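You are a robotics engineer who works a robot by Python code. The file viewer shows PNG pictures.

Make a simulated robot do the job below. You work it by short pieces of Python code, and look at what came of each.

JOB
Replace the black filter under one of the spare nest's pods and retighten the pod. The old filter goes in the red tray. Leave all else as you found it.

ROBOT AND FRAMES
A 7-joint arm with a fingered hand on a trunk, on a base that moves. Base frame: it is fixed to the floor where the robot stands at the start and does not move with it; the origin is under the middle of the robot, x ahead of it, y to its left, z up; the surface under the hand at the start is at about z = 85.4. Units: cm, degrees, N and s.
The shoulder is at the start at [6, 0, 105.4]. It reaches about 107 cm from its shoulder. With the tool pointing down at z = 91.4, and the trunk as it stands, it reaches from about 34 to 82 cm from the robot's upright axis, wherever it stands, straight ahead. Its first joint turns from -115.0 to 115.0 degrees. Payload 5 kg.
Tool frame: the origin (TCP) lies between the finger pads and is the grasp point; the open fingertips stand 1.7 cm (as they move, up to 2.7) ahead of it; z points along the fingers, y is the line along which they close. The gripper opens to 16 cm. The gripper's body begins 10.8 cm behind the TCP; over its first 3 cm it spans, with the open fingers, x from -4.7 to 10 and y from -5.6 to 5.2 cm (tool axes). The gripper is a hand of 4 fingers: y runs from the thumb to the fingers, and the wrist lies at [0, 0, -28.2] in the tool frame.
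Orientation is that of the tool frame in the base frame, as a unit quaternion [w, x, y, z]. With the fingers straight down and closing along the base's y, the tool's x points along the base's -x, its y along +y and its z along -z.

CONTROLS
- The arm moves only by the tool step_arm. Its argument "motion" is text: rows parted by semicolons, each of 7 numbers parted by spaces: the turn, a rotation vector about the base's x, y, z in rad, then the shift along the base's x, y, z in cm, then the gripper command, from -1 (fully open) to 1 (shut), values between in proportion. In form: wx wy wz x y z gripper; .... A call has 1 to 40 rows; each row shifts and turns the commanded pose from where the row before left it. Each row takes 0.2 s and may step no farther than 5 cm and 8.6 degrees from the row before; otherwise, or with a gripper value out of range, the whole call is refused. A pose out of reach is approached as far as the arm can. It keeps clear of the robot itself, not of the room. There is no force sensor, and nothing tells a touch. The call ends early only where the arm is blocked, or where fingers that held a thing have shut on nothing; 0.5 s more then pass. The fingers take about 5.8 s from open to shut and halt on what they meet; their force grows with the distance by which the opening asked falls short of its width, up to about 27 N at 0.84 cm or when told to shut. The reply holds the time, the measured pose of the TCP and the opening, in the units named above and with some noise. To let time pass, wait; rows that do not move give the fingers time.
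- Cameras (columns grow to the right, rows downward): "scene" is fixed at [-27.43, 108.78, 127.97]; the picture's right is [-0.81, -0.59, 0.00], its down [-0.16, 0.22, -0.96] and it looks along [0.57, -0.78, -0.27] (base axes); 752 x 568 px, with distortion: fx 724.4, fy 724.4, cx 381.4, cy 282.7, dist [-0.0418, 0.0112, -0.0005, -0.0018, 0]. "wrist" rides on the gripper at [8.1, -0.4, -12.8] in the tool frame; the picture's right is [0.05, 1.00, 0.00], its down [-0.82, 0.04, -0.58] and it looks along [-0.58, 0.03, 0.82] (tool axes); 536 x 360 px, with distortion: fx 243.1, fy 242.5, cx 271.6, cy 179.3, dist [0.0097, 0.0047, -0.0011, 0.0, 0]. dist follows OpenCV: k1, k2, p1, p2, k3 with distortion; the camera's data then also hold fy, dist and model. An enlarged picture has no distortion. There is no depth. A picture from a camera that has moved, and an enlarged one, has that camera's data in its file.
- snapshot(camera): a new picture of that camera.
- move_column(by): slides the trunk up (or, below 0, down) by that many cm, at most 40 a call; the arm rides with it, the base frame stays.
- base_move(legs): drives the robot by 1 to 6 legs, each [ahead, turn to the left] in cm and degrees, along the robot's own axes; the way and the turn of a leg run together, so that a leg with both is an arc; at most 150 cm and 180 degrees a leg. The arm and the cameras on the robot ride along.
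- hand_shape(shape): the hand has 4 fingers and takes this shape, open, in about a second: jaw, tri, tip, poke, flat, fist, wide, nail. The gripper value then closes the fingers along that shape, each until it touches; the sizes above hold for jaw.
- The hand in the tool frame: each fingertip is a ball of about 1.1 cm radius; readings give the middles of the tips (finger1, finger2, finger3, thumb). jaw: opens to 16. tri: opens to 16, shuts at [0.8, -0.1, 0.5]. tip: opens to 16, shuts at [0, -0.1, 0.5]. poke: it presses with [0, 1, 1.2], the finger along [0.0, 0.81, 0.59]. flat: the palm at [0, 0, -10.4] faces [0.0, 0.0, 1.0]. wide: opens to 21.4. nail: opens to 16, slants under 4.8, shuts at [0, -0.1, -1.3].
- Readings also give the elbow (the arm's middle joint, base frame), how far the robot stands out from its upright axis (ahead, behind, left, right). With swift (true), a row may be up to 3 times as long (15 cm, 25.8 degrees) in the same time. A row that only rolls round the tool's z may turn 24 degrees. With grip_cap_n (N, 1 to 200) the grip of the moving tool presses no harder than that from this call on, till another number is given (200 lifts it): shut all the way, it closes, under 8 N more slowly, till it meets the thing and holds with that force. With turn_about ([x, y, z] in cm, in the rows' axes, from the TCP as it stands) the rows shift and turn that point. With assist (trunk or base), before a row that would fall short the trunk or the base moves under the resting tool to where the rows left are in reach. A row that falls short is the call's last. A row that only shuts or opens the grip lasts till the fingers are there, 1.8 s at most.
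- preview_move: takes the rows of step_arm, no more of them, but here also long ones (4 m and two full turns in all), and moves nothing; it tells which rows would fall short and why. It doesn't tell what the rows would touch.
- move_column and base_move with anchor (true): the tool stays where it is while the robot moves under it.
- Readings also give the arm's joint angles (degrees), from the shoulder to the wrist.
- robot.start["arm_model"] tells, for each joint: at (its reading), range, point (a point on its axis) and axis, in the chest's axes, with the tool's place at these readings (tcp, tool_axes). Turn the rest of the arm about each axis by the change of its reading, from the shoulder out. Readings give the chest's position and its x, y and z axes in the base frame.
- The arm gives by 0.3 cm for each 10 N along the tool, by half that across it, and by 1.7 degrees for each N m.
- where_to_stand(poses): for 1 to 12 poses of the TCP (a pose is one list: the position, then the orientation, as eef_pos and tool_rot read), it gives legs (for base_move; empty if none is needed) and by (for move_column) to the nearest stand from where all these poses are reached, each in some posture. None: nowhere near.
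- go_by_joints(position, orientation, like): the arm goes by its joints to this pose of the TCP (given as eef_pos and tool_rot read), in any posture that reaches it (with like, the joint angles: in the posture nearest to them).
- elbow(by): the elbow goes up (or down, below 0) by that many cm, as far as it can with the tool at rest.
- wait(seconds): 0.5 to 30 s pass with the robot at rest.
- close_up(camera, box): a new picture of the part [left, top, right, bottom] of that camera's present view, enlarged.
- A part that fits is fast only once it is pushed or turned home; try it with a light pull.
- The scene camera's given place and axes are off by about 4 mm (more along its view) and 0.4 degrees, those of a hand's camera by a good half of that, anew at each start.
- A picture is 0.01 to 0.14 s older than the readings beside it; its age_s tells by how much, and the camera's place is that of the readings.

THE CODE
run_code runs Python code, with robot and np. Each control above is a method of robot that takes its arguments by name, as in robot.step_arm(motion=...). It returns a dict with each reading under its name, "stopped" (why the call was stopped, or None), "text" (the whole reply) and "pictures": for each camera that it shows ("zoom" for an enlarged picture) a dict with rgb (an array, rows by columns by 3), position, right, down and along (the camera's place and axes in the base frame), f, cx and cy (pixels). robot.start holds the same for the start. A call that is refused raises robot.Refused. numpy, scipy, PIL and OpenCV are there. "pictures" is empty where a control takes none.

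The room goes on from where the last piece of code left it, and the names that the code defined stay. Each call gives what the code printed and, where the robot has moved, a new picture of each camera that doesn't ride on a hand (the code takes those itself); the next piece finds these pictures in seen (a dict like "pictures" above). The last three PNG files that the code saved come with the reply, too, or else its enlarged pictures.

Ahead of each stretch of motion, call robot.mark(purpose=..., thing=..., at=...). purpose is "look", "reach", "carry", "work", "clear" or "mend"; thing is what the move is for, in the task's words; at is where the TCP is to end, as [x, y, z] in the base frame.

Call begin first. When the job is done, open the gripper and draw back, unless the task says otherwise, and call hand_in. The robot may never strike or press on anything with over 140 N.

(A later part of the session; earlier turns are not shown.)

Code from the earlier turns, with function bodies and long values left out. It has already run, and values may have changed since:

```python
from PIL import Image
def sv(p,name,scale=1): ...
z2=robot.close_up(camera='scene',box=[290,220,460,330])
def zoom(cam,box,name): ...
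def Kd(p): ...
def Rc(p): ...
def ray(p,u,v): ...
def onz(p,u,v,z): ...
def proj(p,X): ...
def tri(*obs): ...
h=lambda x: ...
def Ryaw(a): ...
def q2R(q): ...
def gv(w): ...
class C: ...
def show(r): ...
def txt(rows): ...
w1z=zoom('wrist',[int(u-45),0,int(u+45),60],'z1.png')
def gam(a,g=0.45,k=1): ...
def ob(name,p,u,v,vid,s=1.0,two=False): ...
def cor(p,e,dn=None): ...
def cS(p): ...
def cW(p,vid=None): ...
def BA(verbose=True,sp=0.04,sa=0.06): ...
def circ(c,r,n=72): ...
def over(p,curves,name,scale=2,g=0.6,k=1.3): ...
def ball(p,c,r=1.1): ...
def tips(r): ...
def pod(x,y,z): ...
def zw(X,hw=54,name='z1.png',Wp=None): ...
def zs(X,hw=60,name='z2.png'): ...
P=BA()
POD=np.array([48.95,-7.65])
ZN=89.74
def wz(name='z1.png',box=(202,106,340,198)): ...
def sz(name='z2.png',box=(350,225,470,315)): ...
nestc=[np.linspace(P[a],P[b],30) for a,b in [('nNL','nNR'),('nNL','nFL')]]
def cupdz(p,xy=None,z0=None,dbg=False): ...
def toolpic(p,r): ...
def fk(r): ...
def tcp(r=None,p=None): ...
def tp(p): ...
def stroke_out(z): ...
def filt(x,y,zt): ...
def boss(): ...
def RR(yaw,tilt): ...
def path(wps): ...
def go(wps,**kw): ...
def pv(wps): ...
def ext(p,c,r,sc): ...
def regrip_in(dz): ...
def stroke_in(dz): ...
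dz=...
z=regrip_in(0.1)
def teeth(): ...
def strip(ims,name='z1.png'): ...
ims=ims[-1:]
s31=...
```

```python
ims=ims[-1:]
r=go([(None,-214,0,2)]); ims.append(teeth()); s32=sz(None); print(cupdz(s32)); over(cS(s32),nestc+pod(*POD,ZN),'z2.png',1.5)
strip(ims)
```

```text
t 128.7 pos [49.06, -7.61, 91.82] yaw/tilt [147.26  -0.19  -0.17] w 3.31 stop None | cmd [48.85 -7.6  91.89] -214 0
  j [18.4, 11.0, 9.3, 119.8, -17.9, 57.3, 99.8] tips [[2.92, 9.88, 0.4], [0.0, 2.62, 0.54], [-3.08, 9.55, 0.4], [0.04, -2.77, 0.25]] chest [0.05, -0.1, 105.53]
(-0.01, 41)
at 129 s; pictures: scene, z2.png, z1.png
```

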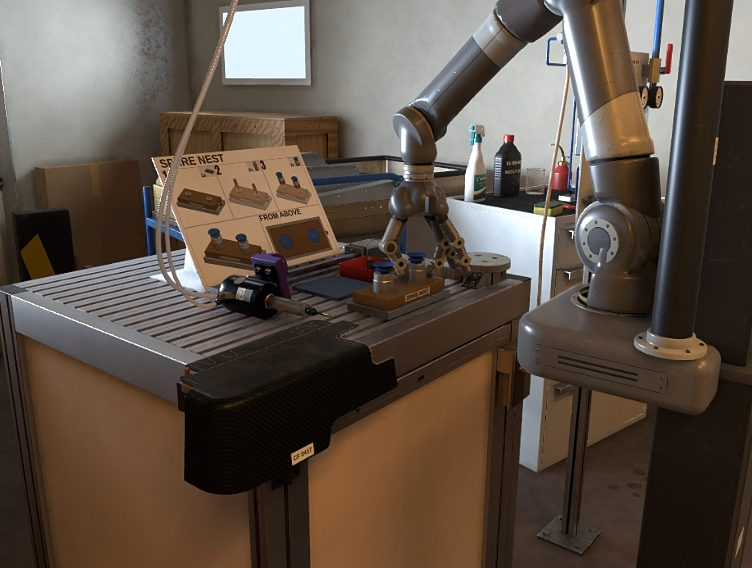

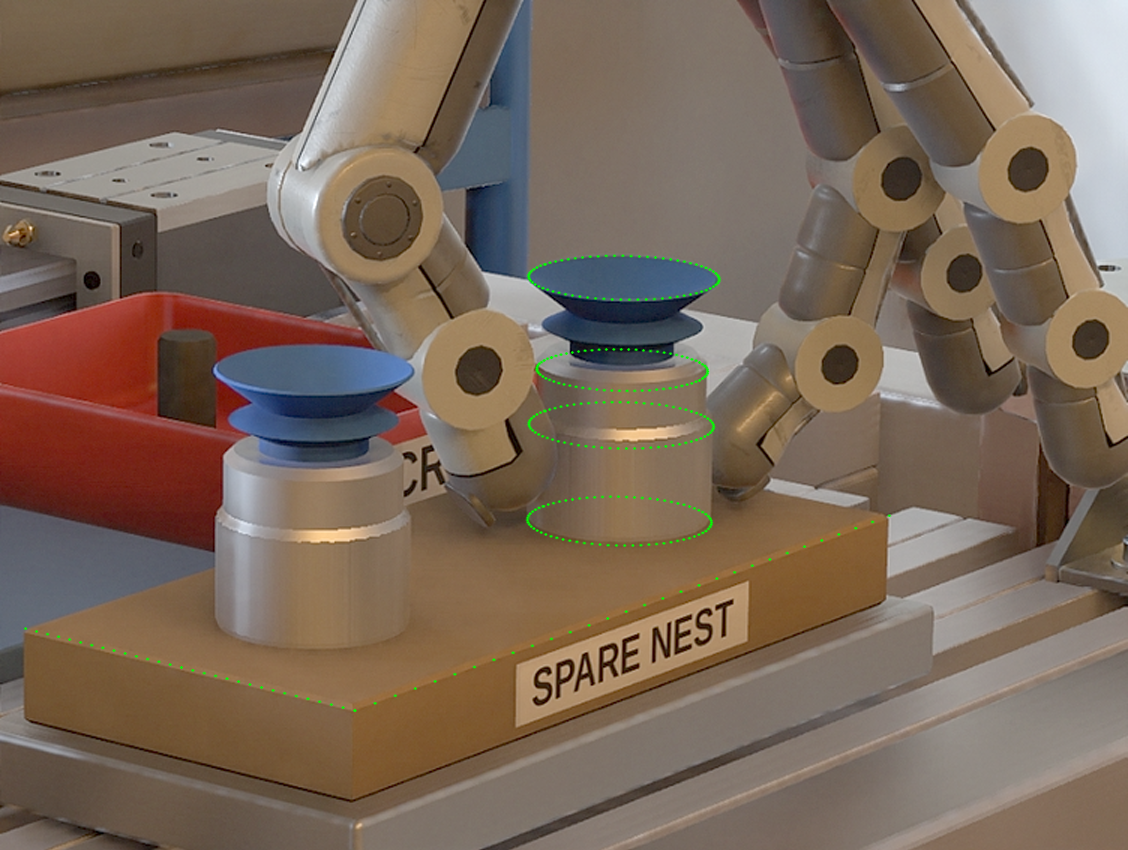

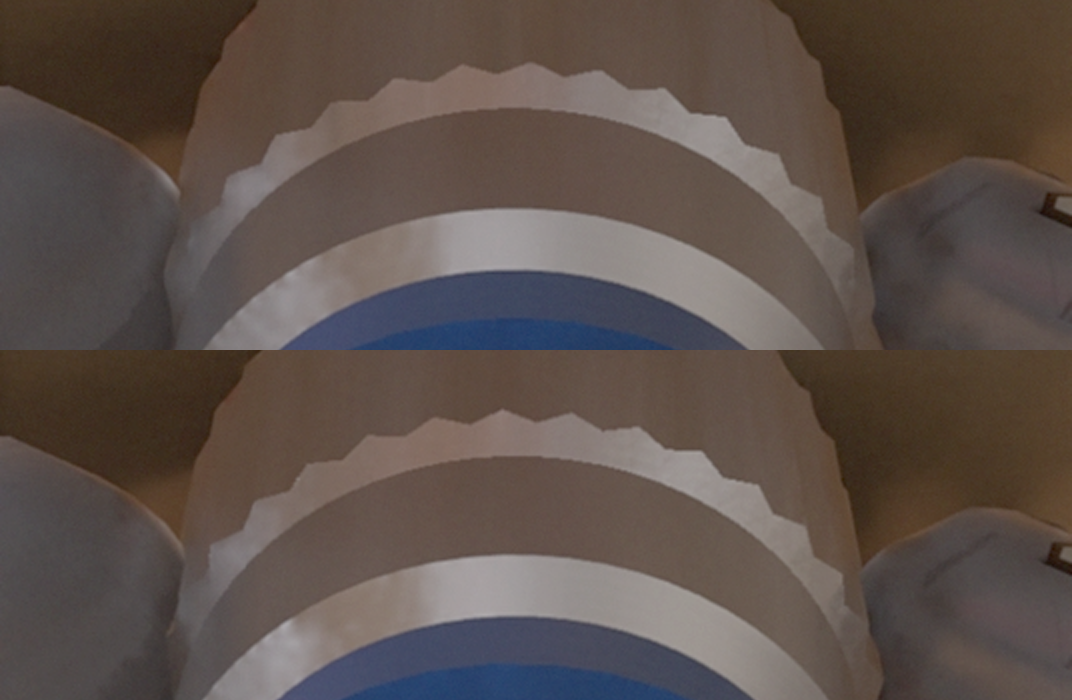

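```python
E=np.array([*POD,108.])-RR(-214,0).apply([7.4,-.3,0])
robot.mark(purpose='clear',thing='the retightened pod',at=E.tolist())
r=go([(None,None,6.0,1)])
assert r['grip_width']>5.4
r=go([([48.85,-7.6,98],None,6.5,3),(C.p*[1,1,0]*.8+E*[.2,.2,0]+[0,0,101],None,16,1),(E,None,16,4),(None,None,16,1)])
W40=robot.snapshot(camera='wrist')['pictures']['wrist']
u,v=proj(W40,[*POD,94.4])[0]
wf=robot.close_up(camera='wrist',box=[int(u-45),0,int(u+45),60])['pictures']['zoom']
Image.fromarray(np.hstack([gam(w1z['rgb'],.5,3),gam(wf['rgb'],.5,3)])).save('z1.png')
sf=sz(None); print(cupdz(sf),cupdz(sf,P['holeL'][:2]))
e=robot.close_up(camera='scene',box=[290,220,460,330])['pictures']['zoom']
Image.fromarray(np.hstack([gam(z2['pictures']['zoom']['rgb'],.7),gam(e['rgb'],.7)])).save('z2.png')
```

```text
t 130.2 pos [49.07, -7.53, 91.96] yaw/tilt [145.92  -0.22  -0.07] w 5.96 stop None | cmd [48.85 -7.6  91.89] -214 6.0
  j [18.4, 11.0, 9.2, 119.8, -17.6, 57.4, 100.9] tips [[3.03, 12.37, -1.4], [0.01, 3.98, 0.64], [-2.93, 12.29, -1.35], [-0.02, -4.15, 0.39]] chest [0.05, -0.1, 105.53]
t 132.3 pos [42.89, -3.95, 108.28] yaw/tilt [145.92  -0.3   -0.21] w 15.98 stop None | cmd [ 42.65  -3.76 108.  ] -214 16
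  j [16.7, -8.8, 9.7, 115.9, -23.5, 86.0, 91.5] tips [[3.04, 12.43, -1.53], [-0.02, 9.07, 0.61], [-2.95, 12.12, -1.28], [-0.01, -9.31, 0.41]] chest [0.07, -0.1, 105.53]
(-0.01, 41) (0.015, 41)
at 132 s; pictures: scene, z1.png, z2.png
```

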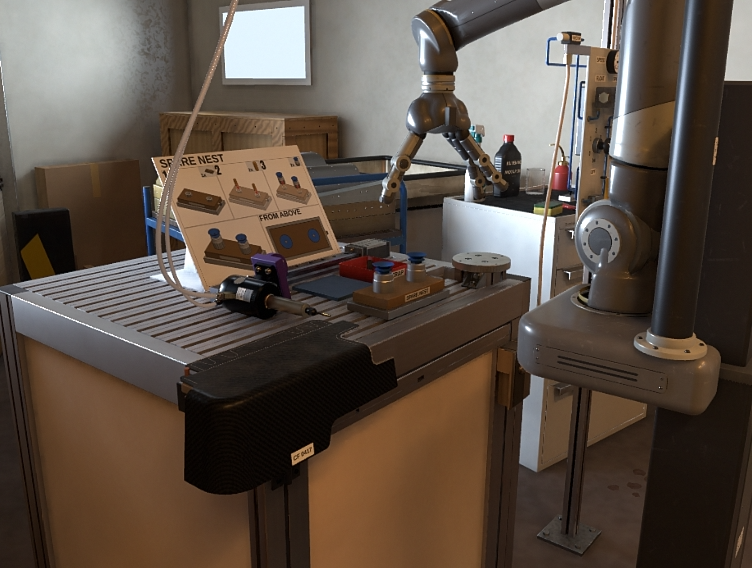

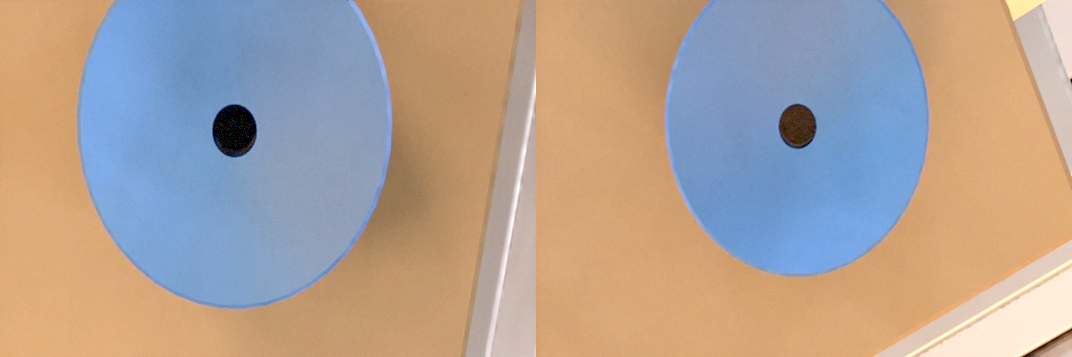

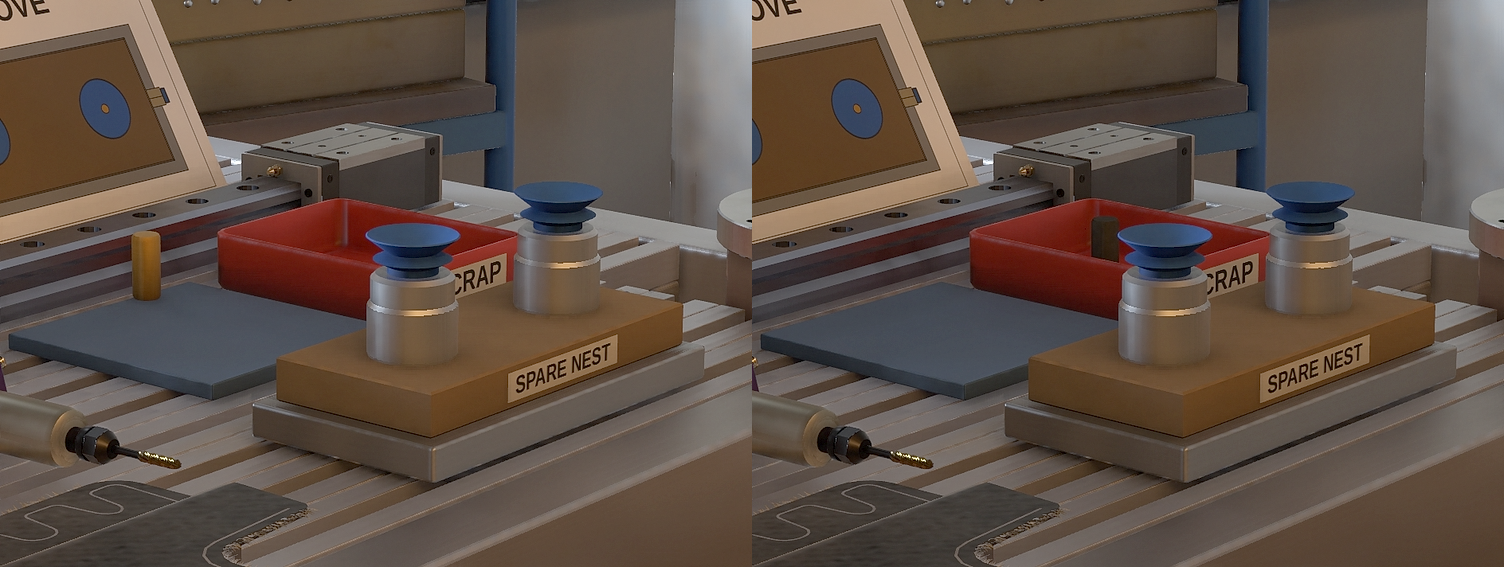

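Request:
hand_in()

```text
Handed in.
```

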